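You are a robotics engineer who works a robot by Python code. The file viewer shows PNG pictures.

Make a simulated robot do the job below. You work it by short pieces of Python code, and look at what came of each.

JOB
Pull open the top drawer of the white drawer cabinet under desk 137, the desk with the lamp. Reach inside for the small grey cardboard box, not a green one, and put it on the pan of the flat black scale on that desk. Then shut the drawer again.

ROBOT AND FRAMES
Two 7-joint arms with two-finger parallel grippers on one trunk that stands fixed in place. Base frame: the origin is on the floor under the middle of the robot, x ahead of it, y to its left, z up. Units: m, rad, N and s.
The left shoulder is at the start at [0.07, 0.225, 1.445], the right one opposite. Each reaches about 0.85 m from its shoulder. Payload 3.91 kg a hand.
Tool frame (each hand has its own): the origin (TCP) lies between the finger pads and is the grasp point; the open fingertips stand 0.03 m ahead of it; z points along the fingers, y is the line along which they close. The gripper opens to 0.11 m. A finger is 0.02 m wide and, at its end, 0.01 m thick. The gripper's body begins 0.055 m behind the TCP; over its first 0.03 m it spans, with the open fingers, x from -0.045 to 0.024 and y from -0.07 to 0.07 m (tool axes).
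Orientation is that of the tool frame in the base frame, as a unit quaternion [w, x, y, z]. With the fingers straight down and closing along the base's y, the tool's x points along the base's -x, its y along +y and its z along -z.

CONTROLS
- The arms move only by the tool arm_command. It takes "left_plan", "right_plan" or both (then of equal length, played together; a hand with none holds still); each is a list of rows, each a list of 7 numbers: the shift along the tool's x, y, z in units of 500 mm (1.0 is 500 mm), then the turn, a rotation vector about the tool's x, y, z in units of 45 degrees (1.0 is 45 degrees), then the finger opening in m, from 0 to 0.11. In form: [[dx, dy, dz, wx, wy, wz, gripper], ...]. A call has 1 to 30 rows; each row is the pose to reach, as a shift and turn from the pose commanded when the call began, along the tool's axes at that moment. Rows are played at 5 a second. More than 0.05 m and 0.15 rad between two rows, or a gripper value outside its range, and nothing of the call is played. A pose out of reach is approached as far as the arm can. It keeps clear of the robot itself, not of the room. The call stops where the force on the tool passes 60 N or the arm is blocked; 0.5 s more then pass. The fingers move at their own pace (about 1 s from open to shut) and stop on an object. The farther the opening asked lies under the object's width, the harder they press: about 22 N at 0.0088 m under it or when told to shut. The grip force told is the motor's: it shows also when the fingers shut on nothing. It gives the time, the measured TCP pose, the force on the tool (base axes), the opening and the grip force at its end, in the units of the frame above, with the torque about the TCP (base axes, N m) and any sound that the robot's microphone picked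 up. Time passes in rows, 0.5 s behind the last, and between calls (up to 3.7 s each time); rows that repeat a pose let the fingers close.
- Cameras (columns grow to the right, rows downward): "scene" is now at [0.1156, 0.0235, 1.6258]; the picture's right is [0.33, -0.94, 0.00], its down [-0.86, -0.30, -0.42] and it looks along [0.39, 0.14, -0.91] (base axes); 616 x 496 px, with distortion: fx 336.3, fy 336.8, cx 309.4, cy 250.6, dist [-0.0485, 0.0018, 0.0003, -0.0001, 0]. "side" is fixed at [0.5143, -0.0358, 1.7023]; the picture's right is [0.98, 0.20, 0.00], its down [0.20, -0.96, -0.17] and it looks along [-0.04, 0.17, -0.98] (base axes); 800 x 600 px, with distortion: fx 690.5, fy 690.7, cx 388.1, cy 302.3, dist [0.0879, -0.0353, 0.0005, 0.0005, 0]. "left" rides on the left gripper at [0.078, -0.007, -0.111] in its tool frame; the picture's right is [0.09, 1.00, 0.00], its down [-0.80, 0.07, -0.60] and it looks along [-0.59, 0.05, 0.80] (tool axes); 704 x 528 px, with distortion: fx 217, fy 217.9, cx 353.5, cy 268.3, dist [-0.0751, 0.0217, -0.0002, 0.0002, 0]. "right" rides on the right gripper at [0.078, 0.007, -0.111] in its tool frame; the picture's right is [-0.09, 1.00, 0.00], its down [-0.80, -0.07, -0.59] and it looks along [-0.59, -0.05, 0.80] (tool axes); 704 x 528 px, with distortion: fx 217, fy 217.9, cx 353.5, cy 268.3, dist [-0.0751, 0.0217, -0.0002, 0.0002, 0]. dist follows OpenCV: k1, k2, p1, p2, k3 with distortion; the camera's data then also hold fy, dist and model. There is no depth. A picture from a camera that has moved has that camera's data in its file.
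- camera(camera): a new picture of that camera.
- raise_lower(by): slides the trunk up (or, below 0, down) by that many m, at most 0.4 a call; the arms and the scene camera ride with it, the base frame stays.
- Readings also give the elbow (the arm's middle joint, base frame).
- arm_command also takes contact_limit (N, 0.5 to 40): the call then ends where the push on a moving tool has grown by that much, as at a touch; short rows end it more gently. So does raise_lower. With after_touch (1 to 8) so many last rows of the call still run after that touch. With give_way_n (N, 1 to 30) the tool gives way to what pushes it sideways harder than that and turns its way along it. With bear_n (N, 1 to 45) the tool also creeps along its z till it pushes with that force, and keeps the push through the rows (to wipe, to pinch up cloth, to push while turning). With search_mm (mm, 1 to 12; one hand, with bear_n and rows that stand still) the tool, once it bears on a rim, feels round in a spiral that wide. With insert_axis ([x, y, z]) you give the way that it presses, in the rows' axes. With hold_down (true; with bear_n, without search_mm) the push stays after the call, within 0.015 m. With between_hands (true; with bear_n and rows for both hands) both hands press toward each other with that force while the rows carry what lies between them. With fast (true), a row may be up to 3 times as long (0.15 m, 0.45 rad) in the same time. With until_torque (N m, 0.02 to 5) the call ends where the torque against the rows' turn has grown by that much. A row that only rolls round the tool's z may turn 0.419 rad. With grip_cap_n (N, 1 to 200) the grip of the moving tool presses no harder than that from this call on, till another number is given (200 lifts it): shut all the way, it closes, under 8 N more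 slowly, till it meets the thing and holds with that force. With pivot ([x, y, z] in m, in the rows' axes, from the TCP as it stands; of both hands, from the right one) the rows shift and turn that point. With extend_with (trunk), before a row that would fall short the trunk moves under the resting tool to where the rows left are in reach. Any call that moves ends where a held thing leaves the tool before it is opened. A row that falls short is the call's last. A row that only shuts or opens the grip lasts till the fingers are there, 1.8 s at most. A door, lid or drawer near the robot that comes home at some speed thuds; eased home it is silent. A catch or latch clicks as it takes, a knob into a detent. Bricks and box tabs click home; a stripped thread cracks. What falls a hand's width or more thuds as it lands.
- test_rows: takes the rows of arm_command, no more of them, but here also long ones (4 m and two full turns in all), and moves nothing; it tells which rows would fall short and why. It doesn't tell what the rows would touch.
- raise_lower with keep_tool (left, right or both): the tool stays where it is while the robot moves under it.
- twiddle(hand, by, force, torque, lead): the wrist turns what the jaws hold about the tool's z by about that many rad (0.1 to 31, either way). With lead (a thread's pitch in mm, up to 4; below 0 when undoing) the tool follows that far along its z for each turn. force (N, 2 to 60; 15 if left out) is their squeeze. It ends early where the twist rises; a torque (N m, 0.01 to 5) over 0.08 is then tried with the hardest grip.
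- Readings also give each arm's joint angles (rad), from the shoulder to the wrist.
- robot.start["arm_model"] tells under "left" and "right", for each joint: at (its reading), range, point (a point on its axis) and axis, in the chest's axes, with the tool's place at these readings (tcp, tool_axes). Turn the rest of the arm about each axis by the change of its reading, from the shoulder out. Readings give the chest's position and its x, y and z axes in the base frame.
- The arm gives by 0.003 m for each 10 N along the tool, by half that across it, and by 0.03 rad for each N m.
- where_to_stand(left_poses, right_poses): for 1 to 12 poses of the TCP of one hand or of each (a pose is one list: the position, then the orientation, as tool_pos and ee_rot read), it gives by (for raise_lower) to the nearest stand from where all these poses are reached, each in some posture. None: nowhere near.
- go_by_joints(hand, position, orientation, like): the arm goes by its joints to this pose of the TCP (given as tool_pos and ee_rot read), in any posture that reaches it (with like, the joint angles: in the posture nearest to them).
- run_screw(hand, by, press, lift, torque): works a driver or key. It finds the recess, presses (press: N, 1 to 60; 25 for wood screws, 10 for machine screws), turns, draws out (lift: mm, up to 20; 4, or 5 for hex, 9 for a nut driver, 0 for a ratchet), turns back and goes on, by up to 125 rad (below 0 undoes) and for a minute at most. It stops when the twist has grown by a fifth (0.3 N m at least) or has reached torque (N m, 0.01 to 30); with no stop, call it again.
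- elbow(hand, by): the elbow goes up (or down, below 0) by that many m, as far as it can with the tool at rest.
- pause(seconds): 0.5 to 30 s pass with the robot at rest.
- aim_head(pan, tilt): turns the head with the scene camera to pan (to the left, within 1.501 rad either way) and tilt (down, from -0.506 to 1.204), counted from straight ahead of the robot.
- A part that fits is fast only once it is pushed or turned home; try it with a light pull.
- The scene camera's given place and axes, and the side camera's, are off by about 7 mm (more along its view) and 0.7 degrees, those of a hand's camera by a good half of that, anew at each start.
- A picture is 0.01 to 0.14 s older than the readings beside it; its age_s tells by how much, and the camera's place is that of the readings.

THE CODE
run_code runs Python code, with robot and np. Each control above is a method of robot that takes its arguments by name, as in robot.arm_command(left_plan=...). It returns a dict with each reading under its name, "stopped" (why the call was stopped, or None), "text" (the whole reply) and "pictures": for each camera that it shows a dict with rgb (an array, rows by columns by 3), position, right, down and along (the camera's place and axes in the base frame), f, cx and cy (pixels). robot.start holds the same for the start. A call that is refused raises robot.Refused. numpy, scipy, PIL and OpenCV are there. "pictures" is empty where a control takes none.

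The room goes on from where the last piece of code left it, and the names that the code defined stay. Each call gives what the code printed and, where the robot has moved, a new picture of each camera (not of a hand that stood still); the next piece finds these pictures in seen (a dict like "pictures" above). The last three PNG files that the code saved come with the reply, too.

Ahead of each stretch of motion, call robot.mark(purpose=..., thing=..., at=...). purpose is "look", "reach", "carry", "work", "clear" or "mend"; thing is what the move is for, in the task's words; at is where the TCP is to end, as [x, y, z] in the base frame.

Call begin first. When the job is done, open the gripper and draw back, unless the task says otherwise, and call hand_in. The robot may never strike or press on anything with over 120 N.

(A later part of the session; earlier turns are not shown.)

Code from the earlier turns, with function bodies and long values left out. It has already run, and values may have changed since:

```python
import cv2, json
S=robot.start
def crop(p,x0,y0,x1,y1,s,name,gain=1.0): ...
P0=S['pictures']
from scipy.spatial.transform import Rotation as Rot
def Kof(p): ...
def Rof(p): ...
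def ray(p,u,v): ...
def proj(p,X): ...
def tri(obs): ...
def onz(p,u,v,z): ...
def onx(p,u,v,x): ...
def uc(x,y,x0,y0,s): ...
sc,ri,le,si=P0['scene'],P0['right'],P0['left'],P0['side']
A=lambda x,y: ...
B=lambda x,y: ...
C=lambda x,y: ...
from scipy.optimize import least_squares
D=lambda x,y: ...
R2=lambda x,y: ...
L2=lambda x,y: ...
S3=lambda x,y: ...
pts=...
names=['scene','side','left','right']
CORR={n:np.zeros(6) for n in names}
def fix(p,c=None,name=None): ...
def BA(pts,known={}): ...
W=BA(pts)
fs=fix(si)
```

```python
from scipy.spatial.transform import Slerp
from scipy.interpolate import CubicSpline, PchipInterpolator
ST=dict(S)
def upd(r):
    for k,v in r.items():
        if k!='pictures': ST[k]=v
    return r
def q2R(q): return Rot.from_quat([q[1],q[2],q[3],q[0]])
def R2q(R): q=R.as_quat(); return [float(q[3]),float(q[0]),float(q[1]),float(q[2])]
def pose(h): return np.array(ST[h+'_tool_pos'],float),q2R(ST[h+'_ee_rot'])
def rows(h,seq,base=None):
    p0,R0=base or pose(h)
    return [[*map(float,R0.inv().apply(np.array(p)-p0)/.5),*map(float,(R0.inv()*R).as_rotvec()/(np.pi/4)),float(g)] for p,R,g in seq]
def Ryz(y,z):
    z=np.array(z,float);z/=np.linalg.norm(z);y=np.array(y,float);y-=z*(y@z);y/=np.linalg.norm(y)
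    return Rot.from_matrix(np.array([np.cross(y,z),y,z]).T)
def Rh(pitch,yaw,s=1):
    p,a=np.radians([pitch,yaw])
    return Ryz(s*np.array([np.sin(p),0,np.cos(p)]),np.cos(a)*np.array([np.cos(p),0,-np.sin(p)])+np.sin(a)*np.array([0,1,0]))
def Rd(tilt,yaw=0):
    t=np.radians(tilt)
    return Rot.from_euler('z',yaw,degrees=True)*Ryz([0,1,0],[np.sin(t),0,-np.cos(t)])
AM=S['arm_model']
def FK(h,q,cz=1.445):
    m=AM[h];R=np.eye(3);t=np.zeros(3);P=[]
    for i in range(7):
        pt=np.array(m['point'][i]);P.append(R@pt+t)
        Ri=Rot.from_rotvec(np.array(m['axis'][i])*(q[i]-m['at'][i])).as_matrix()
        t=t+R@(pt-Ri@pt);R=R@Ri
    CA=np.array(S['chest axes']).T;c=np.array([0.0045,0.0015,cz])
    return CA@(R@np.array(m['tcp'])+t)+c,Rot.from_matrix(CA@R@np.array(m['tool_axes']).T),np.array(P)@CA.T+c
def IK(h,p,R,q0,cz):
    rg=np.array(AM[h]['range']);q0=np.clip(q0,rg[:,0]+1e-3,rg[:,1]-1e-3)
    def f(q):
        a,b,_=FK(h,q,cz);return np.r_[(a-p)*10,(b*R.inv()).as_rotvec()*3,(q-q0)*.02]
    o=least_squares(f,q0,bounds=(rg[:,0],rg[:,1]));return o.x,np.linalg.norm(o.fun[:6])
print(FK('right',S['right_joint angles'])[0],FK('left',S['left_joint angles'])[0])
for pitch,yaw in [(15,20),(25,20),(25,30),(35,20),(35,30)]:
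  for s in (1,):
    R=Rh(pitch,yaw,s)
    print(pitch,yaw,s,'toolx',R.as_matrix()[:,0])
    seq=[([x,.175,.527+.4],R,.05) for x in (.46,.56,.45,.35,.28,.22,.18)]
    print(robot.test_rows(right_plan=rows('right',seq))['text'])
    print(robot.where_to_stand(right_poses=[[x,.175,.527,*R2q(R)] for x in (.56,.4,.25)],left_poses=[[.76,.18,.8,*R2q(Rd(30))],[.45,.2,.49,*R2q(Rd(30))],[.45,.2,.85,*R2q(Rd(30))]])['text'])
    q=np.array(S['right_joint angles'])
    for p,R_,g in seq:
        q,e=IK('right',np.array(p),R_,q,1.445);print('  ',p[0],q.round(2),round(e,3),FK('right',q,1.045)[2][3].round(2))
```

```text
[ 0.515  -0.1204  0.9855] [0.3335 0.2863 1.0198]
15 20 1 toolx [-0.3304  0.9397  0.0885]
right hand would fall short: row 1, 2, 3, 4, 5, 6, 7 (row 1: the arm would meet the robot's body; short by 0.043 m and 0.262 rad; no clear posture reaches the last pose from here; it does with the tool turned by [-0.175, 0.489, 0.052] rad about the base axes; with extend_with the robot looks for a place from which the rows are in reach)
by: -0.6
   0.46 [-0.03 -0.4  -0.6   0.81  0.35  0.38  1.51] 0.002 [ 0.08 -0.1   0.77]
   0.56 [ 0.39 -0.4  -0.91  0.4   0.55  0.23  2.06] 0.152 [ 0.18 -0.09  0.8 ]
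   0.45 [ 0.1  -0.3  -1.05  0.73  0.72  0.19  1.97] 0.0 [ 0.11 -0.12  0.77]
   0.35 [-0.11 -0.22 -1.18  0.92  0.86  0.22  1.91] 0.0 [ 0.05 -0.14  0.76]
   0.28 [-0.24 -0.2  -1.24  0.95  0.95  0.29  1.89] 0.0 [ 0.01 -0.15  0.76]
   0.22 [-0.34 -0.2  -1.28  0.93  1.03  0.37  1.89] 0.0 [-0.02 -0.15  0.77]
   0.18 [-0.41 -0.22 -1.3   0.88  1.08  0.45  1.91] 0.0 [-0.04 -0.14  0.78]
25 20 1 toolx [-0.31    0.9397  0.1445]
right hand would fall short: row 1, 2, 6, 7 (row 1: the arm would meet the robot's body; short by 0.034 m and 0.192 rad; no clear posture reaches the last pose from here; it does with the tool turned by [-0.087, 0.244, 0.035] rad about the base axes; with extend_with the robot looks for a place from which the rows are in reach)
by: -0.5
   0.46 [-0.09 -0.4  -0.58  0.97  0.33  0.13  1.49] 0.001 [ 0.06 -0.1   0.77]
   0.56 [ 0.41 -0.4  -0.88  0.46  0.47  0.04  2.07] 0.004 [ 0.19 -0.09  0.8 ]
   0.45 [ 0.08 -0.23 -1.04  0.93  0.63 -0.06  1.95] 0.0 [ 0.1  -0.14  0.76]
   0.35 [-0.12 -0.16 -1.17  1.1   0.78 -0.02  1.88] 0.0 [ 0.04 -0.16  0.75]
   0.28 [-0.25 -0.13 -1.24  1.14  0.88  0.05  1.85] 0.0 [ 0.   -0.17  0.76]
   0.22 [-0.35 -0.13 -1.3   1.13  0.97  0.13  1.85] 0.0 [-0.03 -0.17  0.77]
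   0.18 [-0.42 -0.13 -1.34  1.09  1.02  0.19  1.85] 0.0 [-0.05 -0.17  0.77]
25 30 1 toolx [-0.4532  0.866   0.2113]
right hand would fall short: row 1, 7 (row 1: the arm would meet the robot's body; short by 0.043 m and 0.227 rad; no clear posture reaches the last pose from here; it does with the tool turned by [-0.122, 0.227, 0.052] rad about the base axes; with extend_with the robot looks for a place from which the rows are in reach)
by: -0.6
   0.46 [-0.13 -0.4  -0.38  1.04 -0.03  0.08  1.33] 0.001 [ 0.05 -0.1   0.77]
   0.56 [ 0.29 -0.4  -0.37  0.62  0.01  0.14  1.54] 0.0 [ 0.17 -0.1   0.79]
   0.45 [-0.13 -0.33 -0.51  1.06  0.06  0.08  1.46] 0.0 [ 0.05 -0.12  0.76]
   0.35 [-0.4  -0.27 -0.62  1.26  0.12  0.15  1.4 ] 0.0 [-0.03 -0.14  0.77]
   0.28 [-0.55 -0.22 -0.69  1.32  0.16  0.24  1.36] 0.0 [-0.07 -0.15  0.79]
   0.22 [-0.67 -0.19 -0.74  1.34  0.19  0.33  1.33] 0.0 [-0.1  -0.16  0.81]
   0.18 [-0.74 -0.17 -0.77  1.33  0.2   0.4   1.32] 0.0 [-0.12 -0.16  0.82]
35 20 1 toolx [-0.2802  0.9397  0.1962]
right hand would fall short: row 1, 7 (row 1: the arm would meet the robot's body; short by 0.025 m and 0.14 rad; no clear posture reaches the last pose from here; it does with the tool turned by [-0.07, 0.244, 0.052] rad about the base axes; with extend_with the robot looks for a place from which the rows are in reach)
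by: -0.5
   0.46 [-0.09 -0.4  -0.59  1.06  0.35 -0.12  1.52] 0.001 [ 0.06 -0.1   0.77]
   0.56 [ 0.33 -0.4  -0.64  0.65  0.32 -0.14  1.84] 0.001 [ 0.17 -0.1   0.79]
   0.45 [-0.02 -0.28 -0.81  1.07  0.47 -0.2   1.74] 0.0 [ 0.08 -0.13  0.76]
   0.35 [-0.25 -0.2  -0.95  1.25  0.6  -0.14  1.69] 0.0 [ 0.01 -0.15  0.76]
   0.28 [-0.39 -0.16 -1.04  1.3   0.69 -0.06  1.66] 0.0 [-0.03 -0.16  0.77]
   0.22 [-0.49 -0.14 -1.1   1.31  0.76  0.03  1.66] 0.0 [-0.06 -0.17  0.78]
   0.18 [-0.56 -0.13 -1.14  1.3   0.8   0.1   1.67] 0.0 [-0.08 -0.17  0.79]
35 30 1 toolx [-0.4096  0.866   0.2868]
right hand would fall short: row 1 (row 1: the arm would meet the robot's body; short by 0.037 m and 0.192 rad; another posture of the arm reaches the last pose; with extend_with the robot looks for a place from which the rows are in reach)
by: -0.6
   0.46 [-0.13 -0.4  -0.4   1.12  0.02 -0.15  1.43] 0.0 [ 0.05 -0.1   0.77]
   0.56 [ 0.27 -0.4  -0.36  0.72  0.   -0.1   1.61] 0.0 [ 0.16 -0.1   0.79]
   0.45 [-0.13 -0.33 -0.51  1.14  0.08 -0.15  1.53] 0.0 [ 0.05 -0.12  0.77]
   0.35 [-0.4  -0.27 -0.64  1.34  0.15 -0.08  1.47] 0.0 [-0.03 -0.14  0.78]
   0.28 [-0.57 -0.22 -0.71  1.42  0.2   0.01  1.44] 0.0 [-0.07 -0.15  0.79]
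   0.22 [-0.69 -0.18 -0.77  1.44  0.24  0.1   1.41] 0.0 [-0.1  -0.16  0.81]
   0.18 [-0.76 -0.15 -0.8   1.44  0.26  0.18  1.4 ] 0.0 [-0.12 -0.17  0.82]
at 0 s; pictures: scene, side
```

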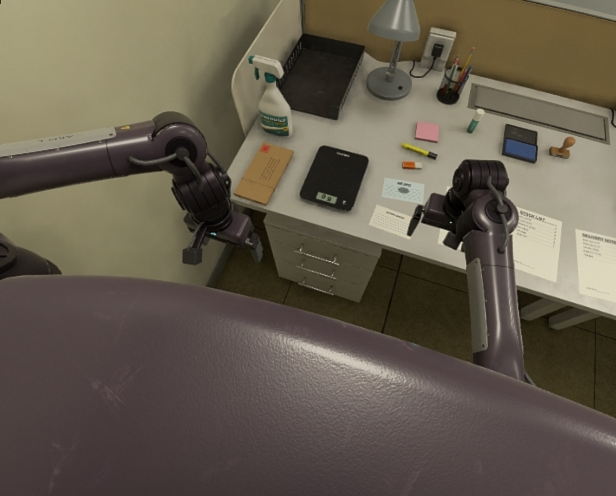

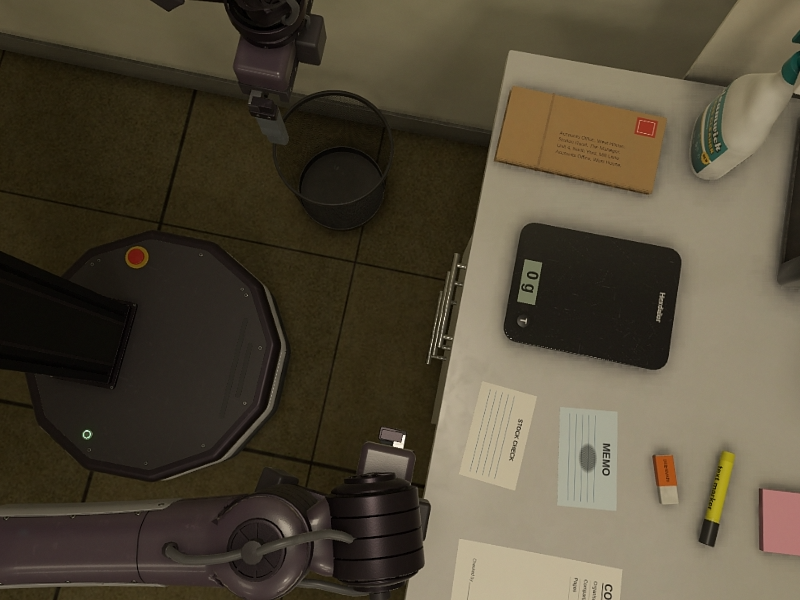

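```python
for pitch,yaw in [(25,20),(25,30),(30,25),(35,25)]:
  for s in (1,-1):
    R=Rh(pitch,yaw,s)
    print(pitch,yaw,s,'toolx',R.as_matrix()[:,0])
    seq=[([.47,.12,.57+.4],R,.05)]+[([x,.165,.527+.4],R,.05) for x in (.562,.45,.35,.28,.22,.18)]
    sl=[([.40,.36,.86+.4],Rd(30),.11)]*7
    print(robot.test_rows(right_plan=rows('right',seq),left_plan=rows('left',sl))['text'])
    q=np.array(S['right_joint angles'])
    for p,R_,g in seq[:2]:
        q,e=IK('right',np.array(p),R_,q,1.445);print('  ',p[0],q.round(2),round(e,3),FK('right',q,1.045)[2][3].round(2))
for t in (20,30,40):
    sl=[(np.array(p)+[0,0,.4],Rd(t),.11) for p in [(.4,.36,.86),(.45,.2,.7),(.5,.2,.48),(.5,.05,.48),(.5,.33,.48),(.45,.2,.85),(.76,.18,.85),(.76,.18,.8)]]
    print(t,robot.test_rows(left_plan=rows('left',sl),right_plan=rows('right',[([.25,.165,.927],Rh(30,25,-1),.05)]*8))['text'])
    q=np.array(S['left_joint angles'])
    for p,R_,g in sl:
        q,e=IK('left',np.array(p),R_,q,1.445);print('  ',p,q.round(2),round(e,3),FK('left',q,1.045)[2][3].round(2))
```

```text
25 20 1 toolx [-0.31    0.9397  0.1445]
right hand would fall short: row 1, 2, 7 (row 1: the arm would meet the robot's body; short by 0.006 m and 0.035 rad; no clear posture reaches the last pose from here; it does with the tool turned by [-0.087, 0.244, 0.035] rad about the base axes; with extend_with the robot looks for a place from which the rows are in reach)
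   0.47 [-0.28 -0.4  -0.4   1.34  0.13 -0.04  1.26] 0.0 [ 0.01 -0.1   0.78]
   0.562 [ 0.33 -0.4  -0.65  0.56  0.37  0.1   1.82] 0.002 [ 0.17 -0.1   0.79]
25 20 -1 toolx [ 0.31   -0.9397 -0.1445]
right hand would fall short: row 5, 7 (row 5: the arm would meet the robot's body; short by 0.044 m and 0.0 rad; no clear posture reaches the last pose from here; it does with the tool turned by [0.017, 0.175, 0.192] rad about the base axes; with extend_with the robot looks for a place from which the rows are in reach)
   0.47 [ 0.38  0.12 -1.5   1.26  0.77 -0.48 -0.81] 0.0 [ 0.18 -0.24  0.77]
   0.562 [ 0.52 -0.29 -1.39  0.48  0.55 -0.21 -0.57] 0.001 [ 0.21 -0.12  0.8 ]
25 30 1 toolx [-0.4532  0.866   0.2113]
right hand would fall short: row 1, 7 (row 1: the arm would meet the robot's body; short by 0.019 m and 0.122 rad; no clear posture reaches the last pose from here; it does with the tool turned by [-0.122, 0.227, 0.052] rad about the base axes; with extend_with the robot looks for a place from which the rows are in reach)
   0.47 [-0.27 -0.4  -0.25  1.36 -0.18 -0.12  1.25] 0.0 [ 0.01 -0.1   0.78]
   0.562 [ 0.26 -0.4  -0.29  0.66 -0.04  0.12  1.46] 0.001 [ 0.16 -0.1   0.79]
25 30 -1 toolx [ 0.4532 -0.866  -0.2113]
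right hand would fall short: row 7 (row 7: the arm would meet the robot's body; short by 0.01 m and 0.0 rad; no clear posture reaches the last pose from here; it does with the tool turned by [-0.122, 0.227, 0.052] rad about the base axes; with extend_with the robot looks for a place from which the rows are in reach)
   0.47 [ 0.29  0.19 -1.32  1.33  0.52 -0.28 -0.84] 0.0 [ 0.16 -0.26  0.76]
   0.562 [ 0.48 -0.19 -1.22  0.61  0.38 -0.01 -0.71] 0.001 [ 0.21 -0.15  0.79]
30 25 1 toolx [-0.366   0.9063  0.2113]
right hand would fall short: row 1, 7 (row 1: the arm would meet the robot's body; short by 0.007 m and 0.052 rad; no clear posture reaches the last pose from here; it does with the tool turned by [-0.105, 0.244, 0.052] rad about the base axes; with extend_with the robot looks for a place from which the rows are in reach)
   0.47 [-0.28 -0.4  -0.35  1.39  0.01 -0.2   1.29] 0.0 [ 0.01 -0.1   0.78]
   0.562 [ 0.26 -0.4  -0.42  0.71  0.14  0.    1.61] 0.001 [ 0.16 -0.1   0.79]
30 25 -1 toolx [ 0.366  -0.9063 -0.2113]
right hand would fall short: row 7 (row 7: the arm would meet the robot's body; short by 0.01 m and 0.0 rad; no clear posture reaches the last pose from here; it does with the tool turned by [-0.105, 0.244, 0.052] rad about the base axes; with extend_with the robot looks for a place from which the rows are in reach)
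   0.47 [ 0.34  0.18 -1.38  1.35  0.56 -0.47 -0.78] 0.0 [ 0.17 -0.26  0.77]
   0.562 [ 0.51 -0.18 -1.29  0.66  0.39 -0.21 -0.62] 0.0 [ 0.22 -0.15  0.79]
35 25 1 toolx [-0.3462  0.9063  0.2424]
right hand would fall short: row 2 (row 2: the arm would meet the robot's body; short by 0.074 m and 0.0 rad; no clear posture reaches the last pose from here; it does with the tool turned by [-0.087, 0.244, 0.07] rad about the base axes; with extend_with the robot looks for a place from which the rows are in reach)
   0.47 [-0.27 -0.4  -0.36  1.42  0.05 -0.31  1.33] 0.0 [ 0.02 -0.1   0.78]
   0.562 [ 0.26 -0.4  -0.42  0.75  0.13 -0.12  1.63] 0.001 [ 0.16 -0.1   0.79]
35 25 -1 toolx [ 0.3462 -0.9063 -0.2424]
every row is in reach
   0.47 [ 0.36  0.2  -1.36  1.39  0.46 -0.55 -0.71] 0.0 [ 0.18 -0.27  0.77]
   0.562 [ 0.53 -0.15 -1.27  0.73  0.29 -0.29 -0.58] 0.0 [ 0.22 -0.16  0.79]
20 left hand would fall short: row 3, 4, 5, 6, 7, 8 (row 3: joint 1, 2 at its end (1 is at the shoulder); short by 0.187 m and 0.0 rad; another posture of the arm reaches the last pose; with extend_with the robot looks for a place from which the rows are in reach)
right hand would fall short: row 1, 2, 3, 4, 5, 6, 7, 8 (row 1: the arm would meet the robot's body; short by 0.044 m and 0.227 rad; another posture of the arm reaches the last pose; with extend_with the robot looks for a place from which the rows are in reach)
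   [0.4  0.36 1.26] [ 0.78  1.61 -0.53  2.26 -1.47 -0.04  2.24] 0.004 [0.08 0.52 1.06]
   [0.45 0.2  1.1 ] [ 0.81  0.91 -1.    2.02 -1.47 -0.7   2.45] 0.0 [0.22 0.45 0.92]
   [0.5  0.2  0.88] [ 0.73  0.69 -1.41  1.35 -0.6  -0.62  1.82] 0.0 [0.24 0.4  0.87]
   [0.5  0.05 0.88] [ 0.73  0.32 -1.39  1.18 -0.66 -0.82  1.9 ] 0.0 [0.27 0.3  0.83]
   [0.5  0.33 0.88] [ 0.7   0.9  -1.38  1.3  -0.55 -0.4   1.67] 0.0 [0.2  0.45 0.89]
   [0.45 0.2  1.25] [ 1.84  0.98 -1.66  2.19 -1.47 -0.13  2.77] 0.001 [0.25 0.46 1.09]
   [0.76 0.18 1.25] [ 1.83  0.01 -2.57  0.53 -0.82  0.74  2.45] 0.002 [0.36 0.22 1.1 ]
   [0.76 0.18 1.2 ] [ 1.74  0.01 -2.55  0.51 -0.77  0.68  2.47] 0.0 [0.37 0.22 1.08]
30 right hand would fall short: row 1, 2, 3, 4, 5, 6, 7, 8 (row 1: the arm would meet the robot's body; short by 0.044 m and 0.227 rad; another posture of the arm reaches the last pose; with extend_with the robot looks for a place from which the rows are in reach)
   [0.4  0.36 1.26] [ 1.08  1.79 -0.93  2.39 -1.18 -0.13  2.21] 0.0 [0.03 0.52 1.08]
   [0.45 0.2  1.1 ] [ 0.91  1.05 -1.24  2.14 -1.13 -0.82  2.37] 0.0 [0.2  0.48 0.95]
   [0.5  0.2  0.88] [ 0.81  0.74 -1.67  1.44 -0.27 -0.66  1.82] 0.0 [0.24 0.41 0.88]
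   [0.5  0.05 0.88] [ 0.77  0.38 -1.6   1.28 -0.36 -0.87  1.88] 0.0 [0.27 0.32 0.84]
   [0.5  0.33 0.88] [ 0.78  0.96 -1.64  1.39 -0.21 -0.41  1.7 ] 0.0 [0.2  0.46 0.91]
   [0.45 0.2  1.25] [ 1.7   1.04 -1.54  2.3  -1.47 -0.35  2.81] 0.001 [0.24 0.47 1.07]
   [0.76 0.18 1.25] [ 1.73  0.27 -1.85  0.74 -1.06  0.03  2.11] 0.001 [0.36 0.28 1.09]
   [0.76 0.18 1.2 ] [ 1.65  0.27 -1.87  0.74 -0.98 -0.    2.11] 0.0 [0.36 0.28 1.06]
40 right hand would fall short: row 1, 2, 3, 4, 5, 6, 7, 8 (row 1: the arm would meet the robot's body; short by 0.044 m and 0.227 rad; another posture of the arm reaches the last pose; with extend_with the robot looks for a place from which the rows are in reach)
   [0.4  0.36 1.26] [ 1.1   1.96 -1.1   2.48 -0.87 -0.25  2.11] 0.0 [-0.01  0.51  1.1 ]
   [0.45 0.2  1.1 ] [ 0.88  1.16 -1.39  2.22 -0.66 -0.98  2.07] 0.0 [0.18 0.49 0.96]
   [0.5  0.2  0.88] [ 0.78  0.75 -1.79  1.45  0.09 -0.71  1.67] 0.0 [0.23 0.41 0.88]
   [0.5  0.05 0.88] [ 0.74  0.39 -1.73  1.31  0.04 -0.92  1.69] 0.0 [0.26 0.32 0.83]
   [0.5  0.33 0.88] [ 0.77  0.97 -1.78  1.4   0.12 -0.44  1.64] 0.0 [0.2  0.46 0.91]
   [0.45 0.2  1.25] [ 1.61  1.1  -1.51  2.4  -1.42 -0.59  2.82] 0.001 [0.22 0.48 1.05]
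   [0.76 0.18 1.25] [ 1.65  0.44 -1.69  1.02 -0.94 -0.27  2.09] 0.001 [0.35 0.33 1.06]
   [0.76 0.18 1.2 ] [ 1.57  0.44 -1.72  1.01 -0.84 -0.29  2.08] 0.0 [0.35 0.33 1.04]
at 0 s; pictures: scene, side
```

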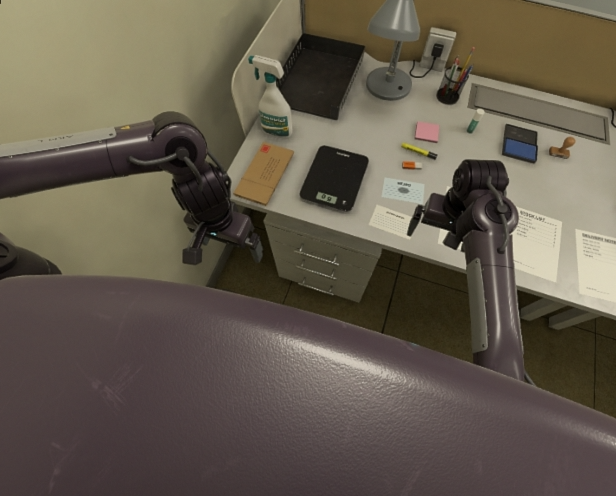

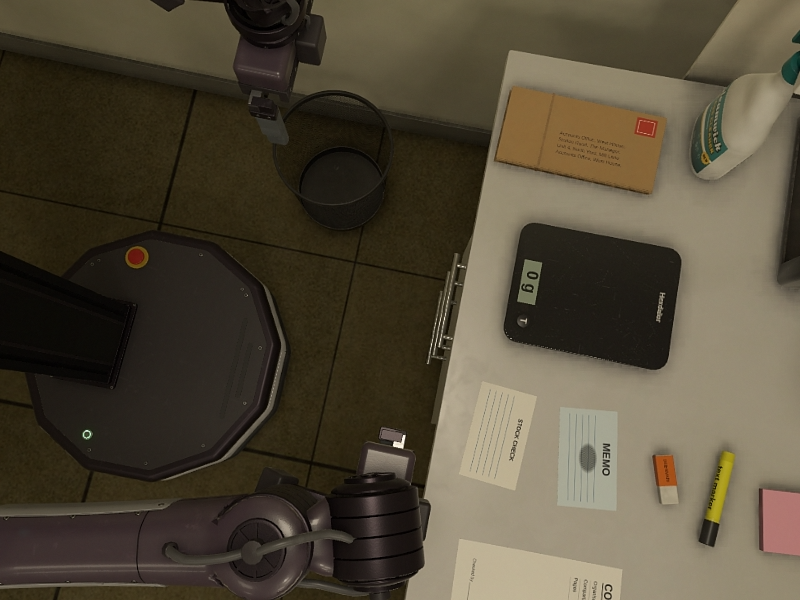

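```python
def prof(n,a=.3):
    t=np.linspace(0,1,2001);v=np.clip(np.minimum(t,1-t)/a,0,1);v=.5-.5*np.cos(np.pi*v);v=.12+v;s=np.cumsum(v);s=(s-s[0])/(s[-1]-s[0])
    return np.interp(np.arange(1,n+1)/n,t,s)
def line(h,p,R,g,n,g0=None):
    p0,R0=pose(h);sl=Slerp([0,1],Rot.concatenate([R0,R]));p=np.array(p,float)
    return [(p0+(p-p0)*s,sl(min(s,1)),g if g0 is None else g0+(g-g0)*s) for s in prof(n)]
def steps(h,seq):
    p0,R0=pose(h);a=b=0
    for p,R,g in seq: a=max(a,np.linalg.norm(p-p0));b=max(b,(R0.inv()*R).magnitude());p0,R0=p,R
    return round(a,3),round(b,3)
RH=Rh(32,25,-1);zH=RH.as_matrix()[:,2]
bar=np.array([.571,.175,.523])
pre=bar-(.014+.085)*zH
sr=line('right',pre+[0,0,.4],RH,.045,18,.11)
sl=line('left',[.40,.34,1.17],Rd(30),.11,18)
print(pre,steps('right',sr),steps('left',sl))
print(robot.test_rows(right_plan=rows('right',sr),left_plan=rows('left',sl))['text'])
ex=[(bar-.014*zH+[-d,0,.4],RH,.045) for d in (0,.05,.1,.15,.2,.25,.3,.35,.38)]
print(robot.test_rows(right_plan=rows('right',sr+ex),left_plan=rows('left',sl+[sl[-1]]*len(ex)))['text'])
```

```text
[0.4949 0.1332 0.5705] (np.float64(0.019), 0.154) (np.float64(0.013), 0.04)
every row is in reach
right hand would fall short: row 27 (row 27: the arm would meet the robot's body; short by 0.01 m and 0.0 rad; no clear posture reaches the last pose from here; it does with the tool turned by [-0.087, 0.244, 0.052] rad about the base axes; with extend_with the robot looks for a place from which the rows are in reach)
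at 0 s; pictures: scene, side
```

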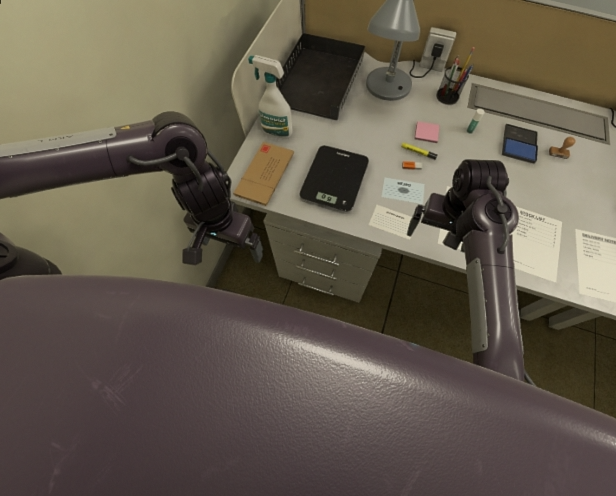

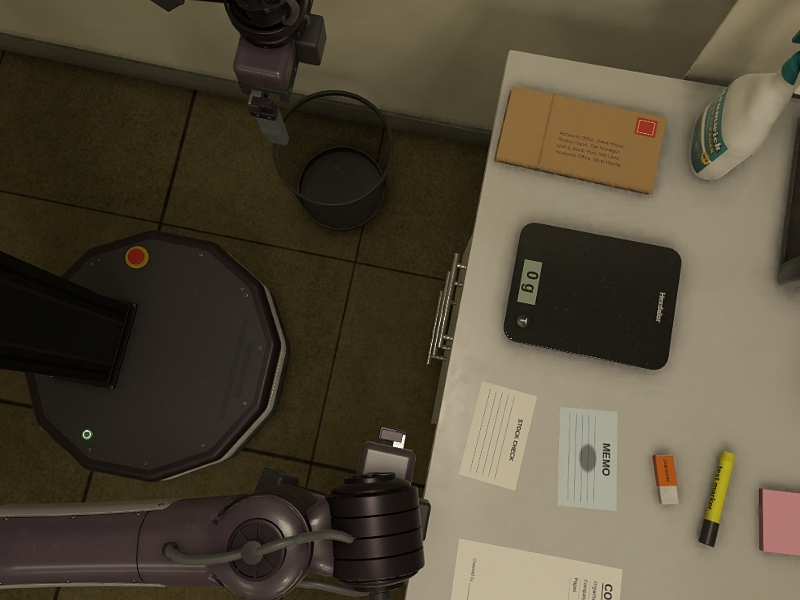

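```python
sr=line('right',pre+[0,0,.4],RH,.045,20);sl=line('left',[.40,.34,1.17],Rd(30),.11,20)
print(steps('right',sr))
robot.mark(purpose='reach',thing='handle of the top drawer',at=pre.tolist())
r=upd(robot.arm_command(right_plan=rows('right',sr),left_plan=rows('left',sl)));print(r['text'])
if r['stopped'] is None and np.linalg.norm(pose('right')[0]-pre-[0,0,.4])<.01 and ST['left_tool_pos'][2]>1.15:
    r=upd(robot.raise_lower(by=-.4));print(r['text'])
```

```text
(np.float64(0.017), 0.139)
time_s: 5.2
left_tool_pos: [0.3981, 0.3404, 1.17]
left_ee_rot: [0.258, 0.0, 0.966, -0.002]
left_ft_force: [0.4, -0.5, -0.2]
left_torque: [0.03, -0.01, -0.06]
left_finger_gap: 0.11
left_gripper_force: 0.0
left_joint angles: [0.784, 1.737, -1.026, 2.386, -0.883, -0.4, 2.135]
left_elbow: [0.0548, 0.5228, 1.4763]
right_tool_pos: [0.4931, 0.1322, 0.9709]
right_ee_rot: [-0.468, 0.679, -0.53, 0.199]
right_ft_force: [-0.3, 0.5, -1.0]
right_torque: [-0.01, -0.01, -0.03]
right_finger_gap: 0.0447
right_gripper_force: 0.0
right_joint angles: [0.873, 0.143, -1.997, 1.306, 0.483, -0.747, -0.028]
right_elbow: [0.2924, -0.2484, 1.2466]
left joints allow a turn about the tool's z of: [5.061, -0.873]
right joints allow a turn about the tool's z of: [3.491, -3.84]
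trunk travel left (down, up): [-0.94, 0.0]
chest position: [0.0033, 0.0025, 1.4452]
chest axes: [[1.0, 0.0, -0.0028], [0.0, 1.0, -0.0018], [0.0028, 0.0018, 1.0]]
head pan, tilt: [0.342, 1.138]
time_s: 10.6
left_tool_pos: [0.3978, 0.3391, 0.7714]
left_ee_rot: [0.258, 0.0, 0.966, -0.002]
left_ft_force: [0.2, -0.7, -0.9]
left_torque: [0.01, 0.01, -0.01]
left_finger_gap: 0.11
left_gripper_force: 0.1
left_joint angles: [0.805, 1.735, -1.042, 2.384, -0.89, -0.398, 2.133]
left_elbow: [0.0542, 0.5242, 1.0765]
right_tool_pos: [0.4939, 0.1316, 0.5713]
right_ee_rot: [-0.47, 0.679, -0.528, 0.2]
right_ft_force: [-0.4, 0.0, -0.3]
right_torque: [0.02, -0.03, 0.0]
right_finger_gap: 0.0447
right_gripper_force: 0.1
right_joint angles: [0.873, 0.141, -2.004, 1.3, 0.496, -0.747, -0.031]
right_elbow: [0.2961, -0.2471, 0.8461]
trunk travel left (down, up): [-0.54, 0.4]
chest position: [0.0025, 0.0025, 1.0444]
chest axes: [[1.0, 0.0, -0.0029], [0.0, 1.0, -0.0019], [0.0029, 0.0019, 1.0]]
head pan, tilt: [0.342, 1.138]
at 11 s; pictures: scene, right, left, side
```

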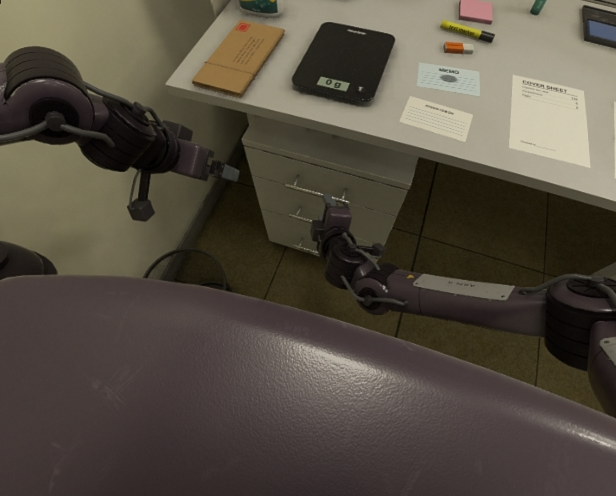

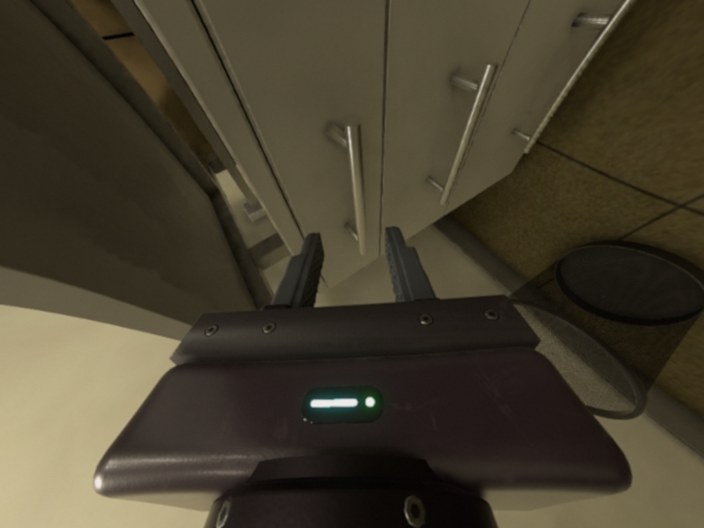

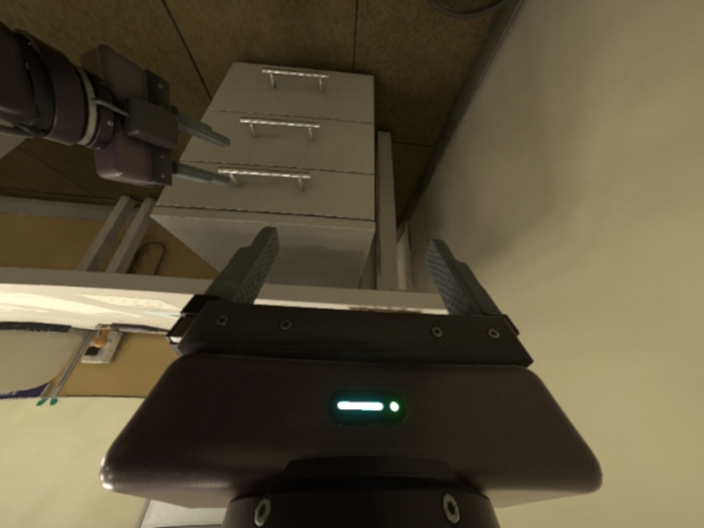

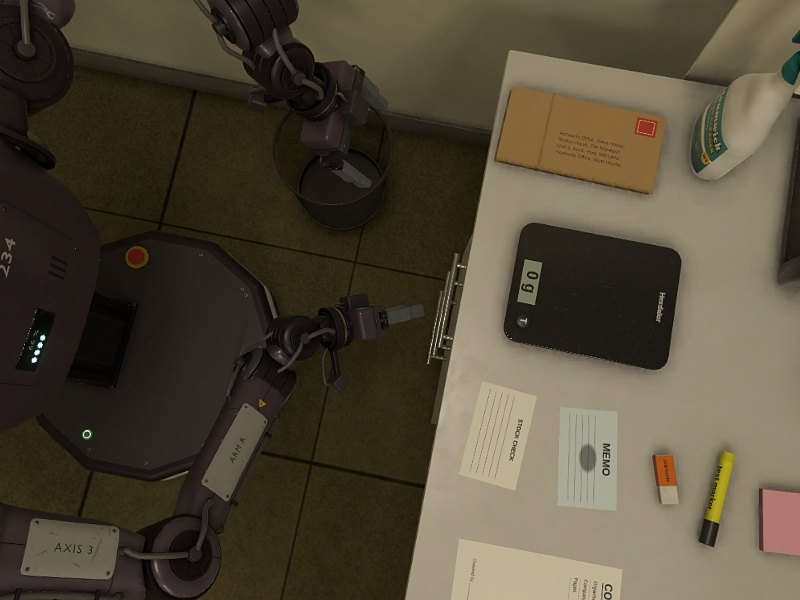

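```python
def grab():
    P={k:dict(v) for k,v in seen.items()}
    for k in P:P[k]['name']=k
    return P
P1=grab()
for k in ('right','left','scene'):
    print(k,proj(fix(P1[k]),[W[n] for n in('h1L','h1R','postL','postR')]).round(1).tolist())
crop(P1['right'],290,40,540,280,4,'a.png',1.6)
crop(P1['left'],140,50,400,250,4,'b.png',1.6)
crop(P1['scene'],230,0,430,270,4,'c.png',1.4)
```

```text
right [[359.7, 250.5], [340.1, 118.6], [344.1, 222.4], [325.8, 126.8]]
left [[310.0, 174.6], [217.1, 170.7], [301.6, 188.2], [236.9, 184.1]]
scene [[285.4, 184.0], [349.7, 201.1], [298.3, 175.1], [345.6, 188.5]]
at 11 s; pictures: a.png, b.png, c.png
```

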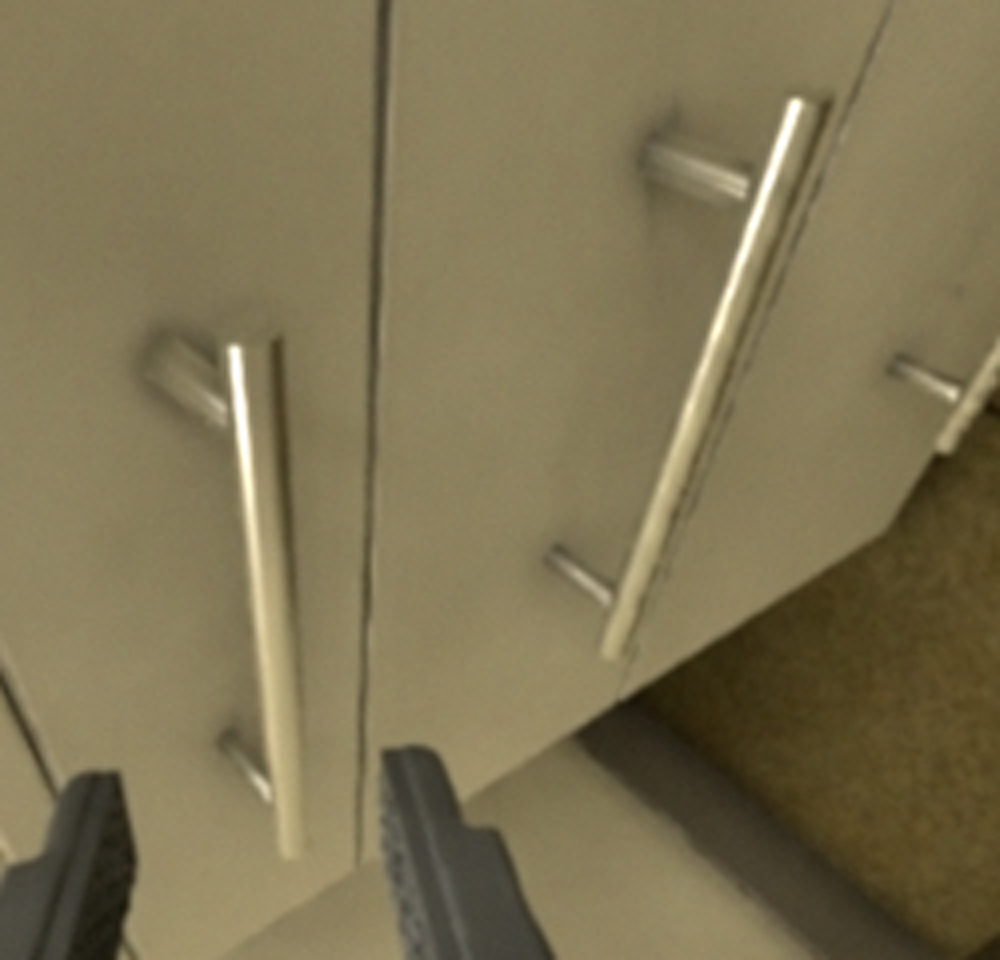

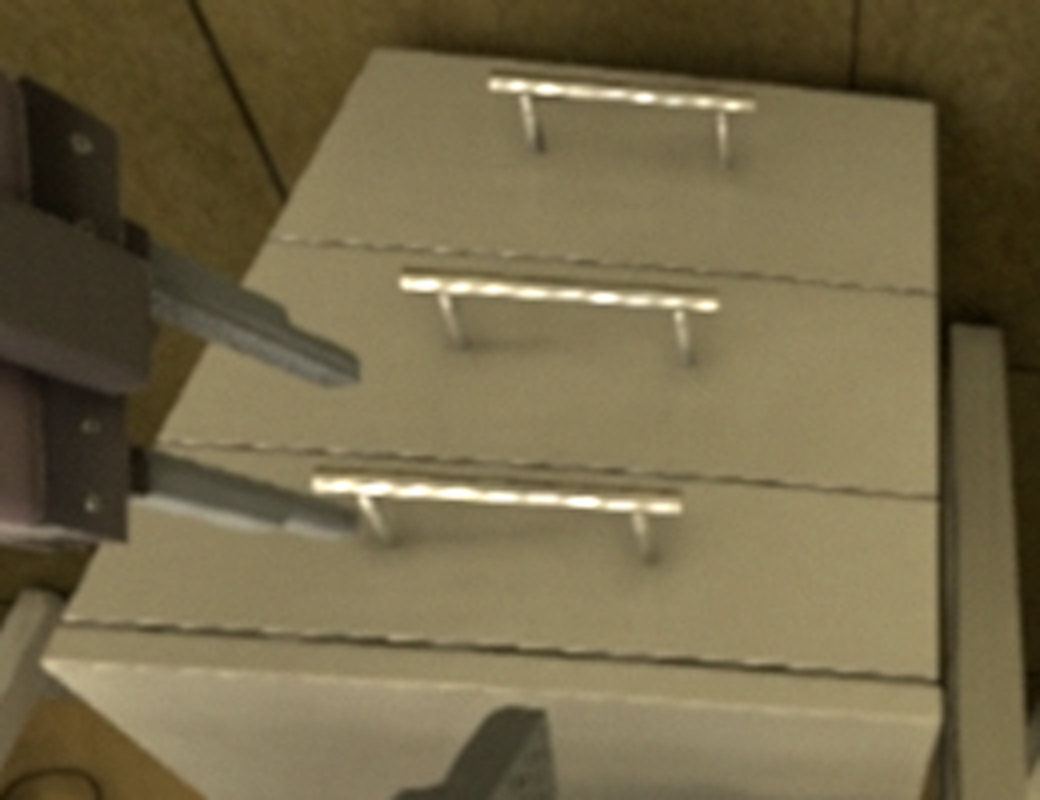

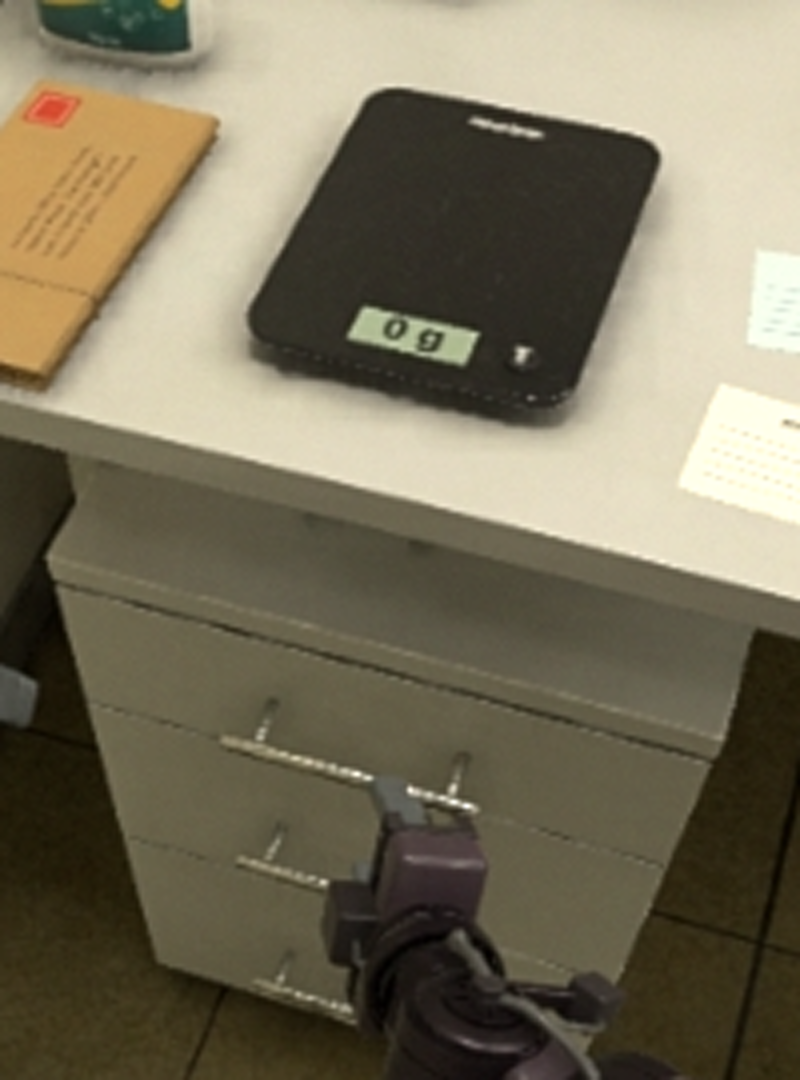

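```python
r1=lambda x,y:(P1['right'],*uc(x,y,290,40,4));l1=lambda x,y:(P1['left'],*uc(x,y,140,50,4));s1=lambda x,y:(P1['scene'],*uc(x,y,230,0,4))
pts['stockNL']=pts['stockNL'][:2]+[s1(679,485)]
add={'h1L':[r1(294,853),l1(681,503),s1(221,742)],'h1R':[r1(252,332),l1(314,479),s1(479,810)],
'h2L':[r1(613,656),l1(719,300),s1(237,862)],'h2R':[r1(810,97),l1(402,279)],
'h3L':[r1(945,451),l1(755,102),s1(253,984)],'h3R':[l1(489,79)],
'postL':[r1(228,738),l1(648,557),s1(272,705)],'postR':[r1(165,355),l1(388,538),s1(462,759)],
'p2L':[r1(553,552),l1(688,361),s1(281,827)],'p2R':[r1(653,158),l1(461,344)],
'cabTL':[l1(941,721),s1(48,556)],'cabBL':[r1(886,531),l1(934,103),s1(157,963)],'cabBR':[l1(376,48)],
'disp':[s1(413,335)],'T':[s1(522,354)],'stamp':[s1(52,107)]}
for k,v in add.items(): pts[k]=pts.get(k,[])+v
pts['cabTR']=[l1(42,661),s1(722,741)]
pts['logo']=[s1(507,128),D(781,322),A(566,123)]
W=BA(pts)
fl=fix(P1['left'])
for xy in [(938,680),(938,497),(62,620),(160,443)]: print(onx(fl,*l1(*xy)[1:],W['postL'][0]))
```

```text
scene [-0.0475 -0.6731  0.3386] [-0.0028  0.0003 -0.001 ]
side [-0.385  -0.2541  0.0656] [-0.0019  0.0049 -0.0011]
left [0.0561 0.1401 0.2857] [ 0.0001 -0.0048 -0.0016]
right [ 0.187  -0.1144 -0.0793] [-0.0026  0.001  -0.0007]
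h1L [0.5674 0.2628 0.5204] [[-0.0, -0.2], [-0.1, -0.4], [-0.4, 0.1], [0.0, -0.1], [-0.0, 0.0], [0.2, -0.2], [0.1, -0.5]]
h1R [0.5694 0.0942 0.5198] [[-0.6, 0.4], [0.1, -0.2], [0.8, -0.5], [-0.2, -0.0], [-0.4, -0.4], [0.3, 0.1], [-0.6, 0.4]]
h2L [0.5671 0.2627 0.3712] [[-0.4, 0.3], [-0.4, -0.3], [-0.2, -0.1], [0.5, -0.2], [-0.1, 0.1], [-0.1, -0.2], [0.1, -0.3]]
h2R [0.5689 0.0941 0.3717] [[-0.3, 0.7], [0.5, -0.6], [1.2, -0.5], [-0.0, 0.2], [-0.4, -0.3], [0.1, -0.1]]
h3L [0.5669 0.2621 0.1626] [[0.0, 0.0], [-0.4, -0.6], [0.0, -0.2], [0.4, -0.2], [-0.2, 0.0], [-0.1, -0.4], [0.2, -0.2]]
h3R [0.5686 0.0925 0.1647] [[-0.0, 0.5], [0.2, -0.3], [0.4, -0.1], [0.1, 0.3], [-0.0, 0.3]]
postL [0.6063 0.2419 0.5185] [[0.9, -0.6], [0.0, -0.0], [0.1, 0.0], [0.6, 0.3], [-0.1, 0.1], [0.4, -0.3]]
postR [0.6055 0.1133 0.5194] [[0.7, -0.6], [-0.2, -0.1], [-0.1, -0.1], [0.4, 0.3], [-0.1, 0.4], [0.5, -0.3]]
cabTL [0.6085 0.3875 0.5989] [[0.1, -0.6], [0.2, 0.0], [0.1, 2.3], [-0.5, -0.5], [-0.3, 0.4]]
cabBL [0.6071 0.3857 0.0436] [[0.1, -0.6], [-0.2, 0.1], [-0.3, 0.0], [-0.1, 0.2], [0.2, -0.4], [0.2, -0.0]]
cabBR [ 0.6102 -0.0311  0.0413] [[-0.0, 0.3], [0.1, 0.1], [0.0, 0.3], [-0.0, -0.1]]
envNR [0.586  0.3456 0.7591] [[-0.1, 0.4], [-0.1, -0.8], [-0.8, -0.0], [-0.1, 0.3]]
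envNL [0.5887 0.4577 0.7592] [[-0.7, 0.1], [-0.0, 0.5], [0.4, 0.4]]
envFR [0.8069 0.3391 0.7636] [[-0.1, -0.2], [-0.5, -0.4], [-1.2, 1.0]]
disp [0.6614 0.1783 0.7708] [[0.1, 0.2], [0.2, 0.2], [0.2, -0.1], [-0.1, 0.0]]
T [0.6617 0.123  0.7734] [[-0.2, 0.5], [0.1, 0.3], [0.7, 0.4], [0.1, 0.4]]
f1 [ 0.3493 -0.1805  0.    ] [[-0.3, 0.3], [0.4, 0.5], [-0.5, -0.1]]
f2 [0.3463 0.3227 0.    ] [[-0.2, -0.1], [-0.1, 0.1], [0.0, -0.2]]
f3 [ 0.3481 -0.6799  0.    ] [[-0.6, -0.5], [0.4, 0.6]]
f4 [ 0.3528 -1.1756 -0.    ] [[0.8, 0.1], [-0.3, -0.1]]
stockNL [0.6226 0.0332 0.7561] [[-0.1, 0.1], [0.0, 0.0], [0.0, -0.1]]
memo [ 0.7791 -0.0361  0.7522] [[-0.0, -0.0], [0.0, 0.2], [0.3, -0.1]]
stamp [0.7829 0.4311 0.7658] [[-0.0, 0.1], [-0.0, 0.2], [-0.0, 0.3], [-0.4, 0.1]]
pinkNL [ 0.9966 -0.0276  0.7551] [[0.1, 0.0], [0.0, -0.0]]
p2L [0.6079 0.2425 0.3681] [[0.4, 0.2], [0.0, 0.3], [0.3, -0.3]]
p2R [0.6046 0.1143 0.3725] [[0.1, 0.0], [-0.0, 0.2]]
cabTR [ 0.611  -0.0304  0.5991] [[-0.1, -0.4], [-0.0, -0.7]]
logo [0.8378 0.1796 0.7701] [[0.3, 0.1], [0.0, -0.2], [0.0, 0.0]]
[0.6063 0.3866 0.5786]
[0.6063 0.3867 0.4599]
[ 0.6063 -0.0255  0.5796]
[ 0.6063 -0.0237  0.4628]
at 11 s; pictures: none, as the robot has not moved
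```

```python
bar=np.array([.5684,.176,.520]);G=bar-.013*zH
seq=line('right',G,RH,.036,7)+[(G,RH,.036),(G,RH,0.0)]
robot.mark(purpose='reach',thing='handle of the top drawer',at=G.tolist())
r=upd(robot.arm_command(right_plan=rows('right',seq[:7]+seq[8:])));print(G,r['text'])
```

```text
[0.5584 0.1705 0.5262] time_s: 13.3
left_tool_pos: [0.3982, 0.3399, 0.7702]
left_ee_rot: [0.258, 0.0, 0.966, -0.002]
left_ft_force: [0.0, -0.1, 0.4]
left_torque: [-0.02, 0.0, 0.01]
left_finger_gap: 0.11
left_gripper_force: 0.0
left_joint angles: [0.803, 1.733, -1.042, 2.384, -0.89, -0.4, 2.135]
left_elbow: [0.0512, 0.5261, 1.0739]
right_tool_pos: [0.5575, 0.1709, 0.5262]
right_ee_rot: [-0.467, 0.677, -0.531, 0.203]
right_ft_force: [-1.8, -0.5, 0.1]
right_torque: [0.02, 0.03, 0.06]
right_finger_gap: 0.0119
right_gripper_force: 21.9
right_joint angles: [0.778, -0.141, -1.916, 0.721, 0.346, -0.483, 0.082]
right_elbow: [0.2707, -0.166, 0.8311]
right joints allow a turn about the tool's z of: [1.222, -3.84]
trunk travel left (down, up): [-0.54, 0.4]
chest position: [0.0028, 0.003, 1.0443]
chest axes: [[1.0, 0.0, -0.0033], [0.0, 1.0, -0.0024], [0.0033, 0.0024, 1.0]]
head pan, tilt: [0.342, 1.138]
at 13 s; pictures: scene, right, side
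```

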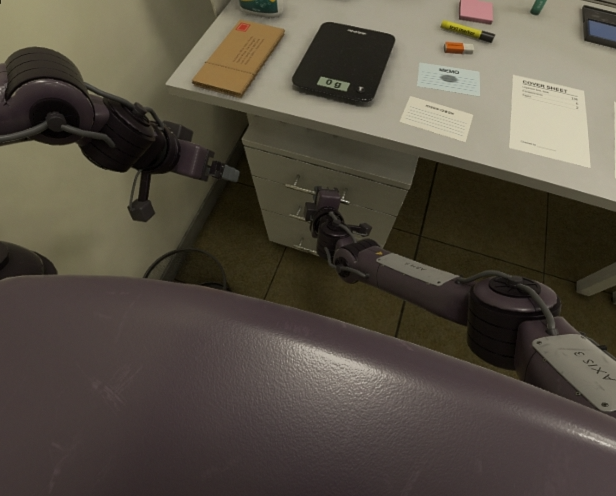

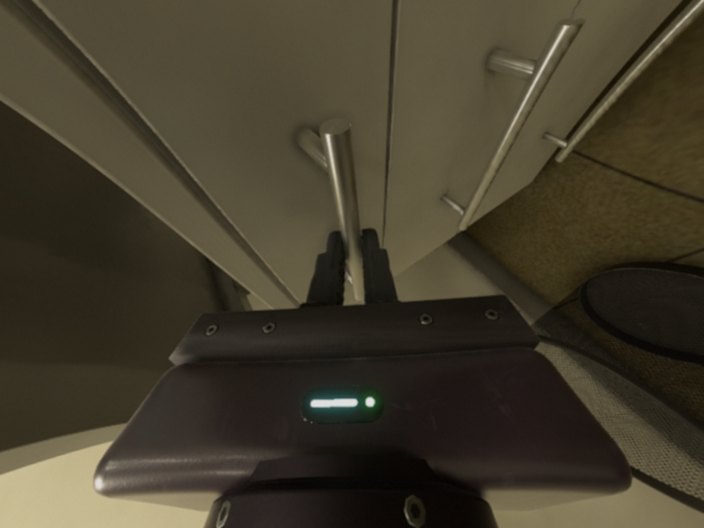

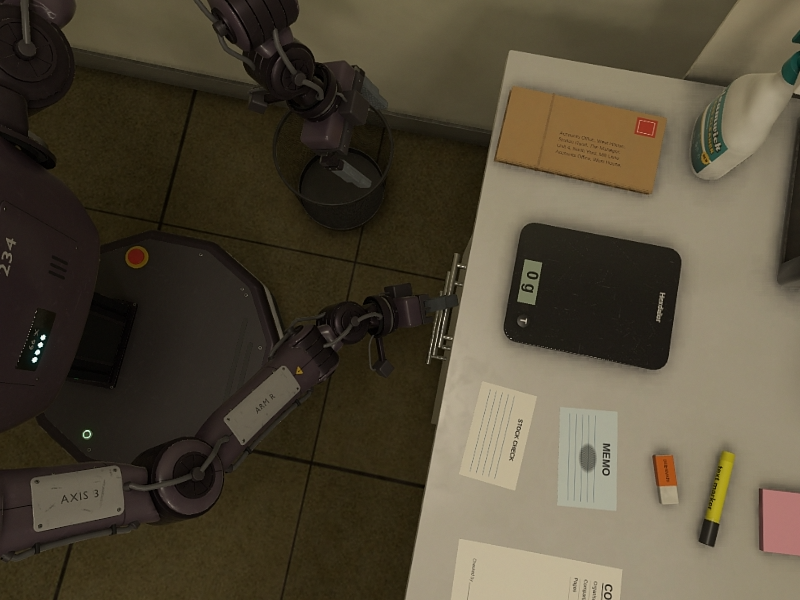

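```python
Gshut,Rshut=pose('right')
ax=np.array([1,.004,0])
T=Gshut-.27*ax
seq=line('right',T,Rshut,0.0,22)
print(robot.test_rows(right_plan=rows('right',seq))['text'])
robot.mark(purpose='work',thing='top drawer',at=T.tolist())
r=upd(robot.arm_command(right_plan=rows('right',seq)));print(T,r['text'])
```

```text
every row is in reach
[0.2875 0.1698 0.5262] time_s: 17.9
left_tool_pos: [0.3982, 0.34, 0.77]
left_ee_rot: [0.258, 0.0, 0.966, -0.002]
left_ft_force: [0.5, 0.6, -0.1]
left_torque: [0.01, -0.01, 0.04]
left_finger_gap: 0.11
left_gripper_force: 0.0
left_joint angles: [0.803, 1.73, -1.042, 2.382, -0.892, -0.401, 2.135]
left_elbow: [0.0583, 0.5188, 1.0731]
right_tool_pos: [0.2881, 0.1691, 0.5265]
right_ee_rot: [-0.467, 0.678, -0.531, 0.202]
right_ft_force: [3.5, 4.3, 0.3]
right_torque: [-0.07, -0.05, 0.11]
right_finger_gap: 0.0119
right_gripper_force: 22.1
right_joint angles: [0.456, -0.047, -2.182, 1.216, 1.108, -0.813, -0.51]
right_elbow: [0.1929, -0.1941, 0.77]
right joints allow a turn about the tool's z of: [4.363, -2.967]
trunk travel left (down, up): [-0.54, 0.4]
chest position: [0.0023, 0.0031, 1.045]
chest axes: [[1.0, -0.0001, -0.0025], [0.0001, 1.0, -0.0027], [0.0025, 0.0027, 1.0]]
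head pan, tilt: [0.342, 1.138]
at 18 s; pictures: scene, right, side
```

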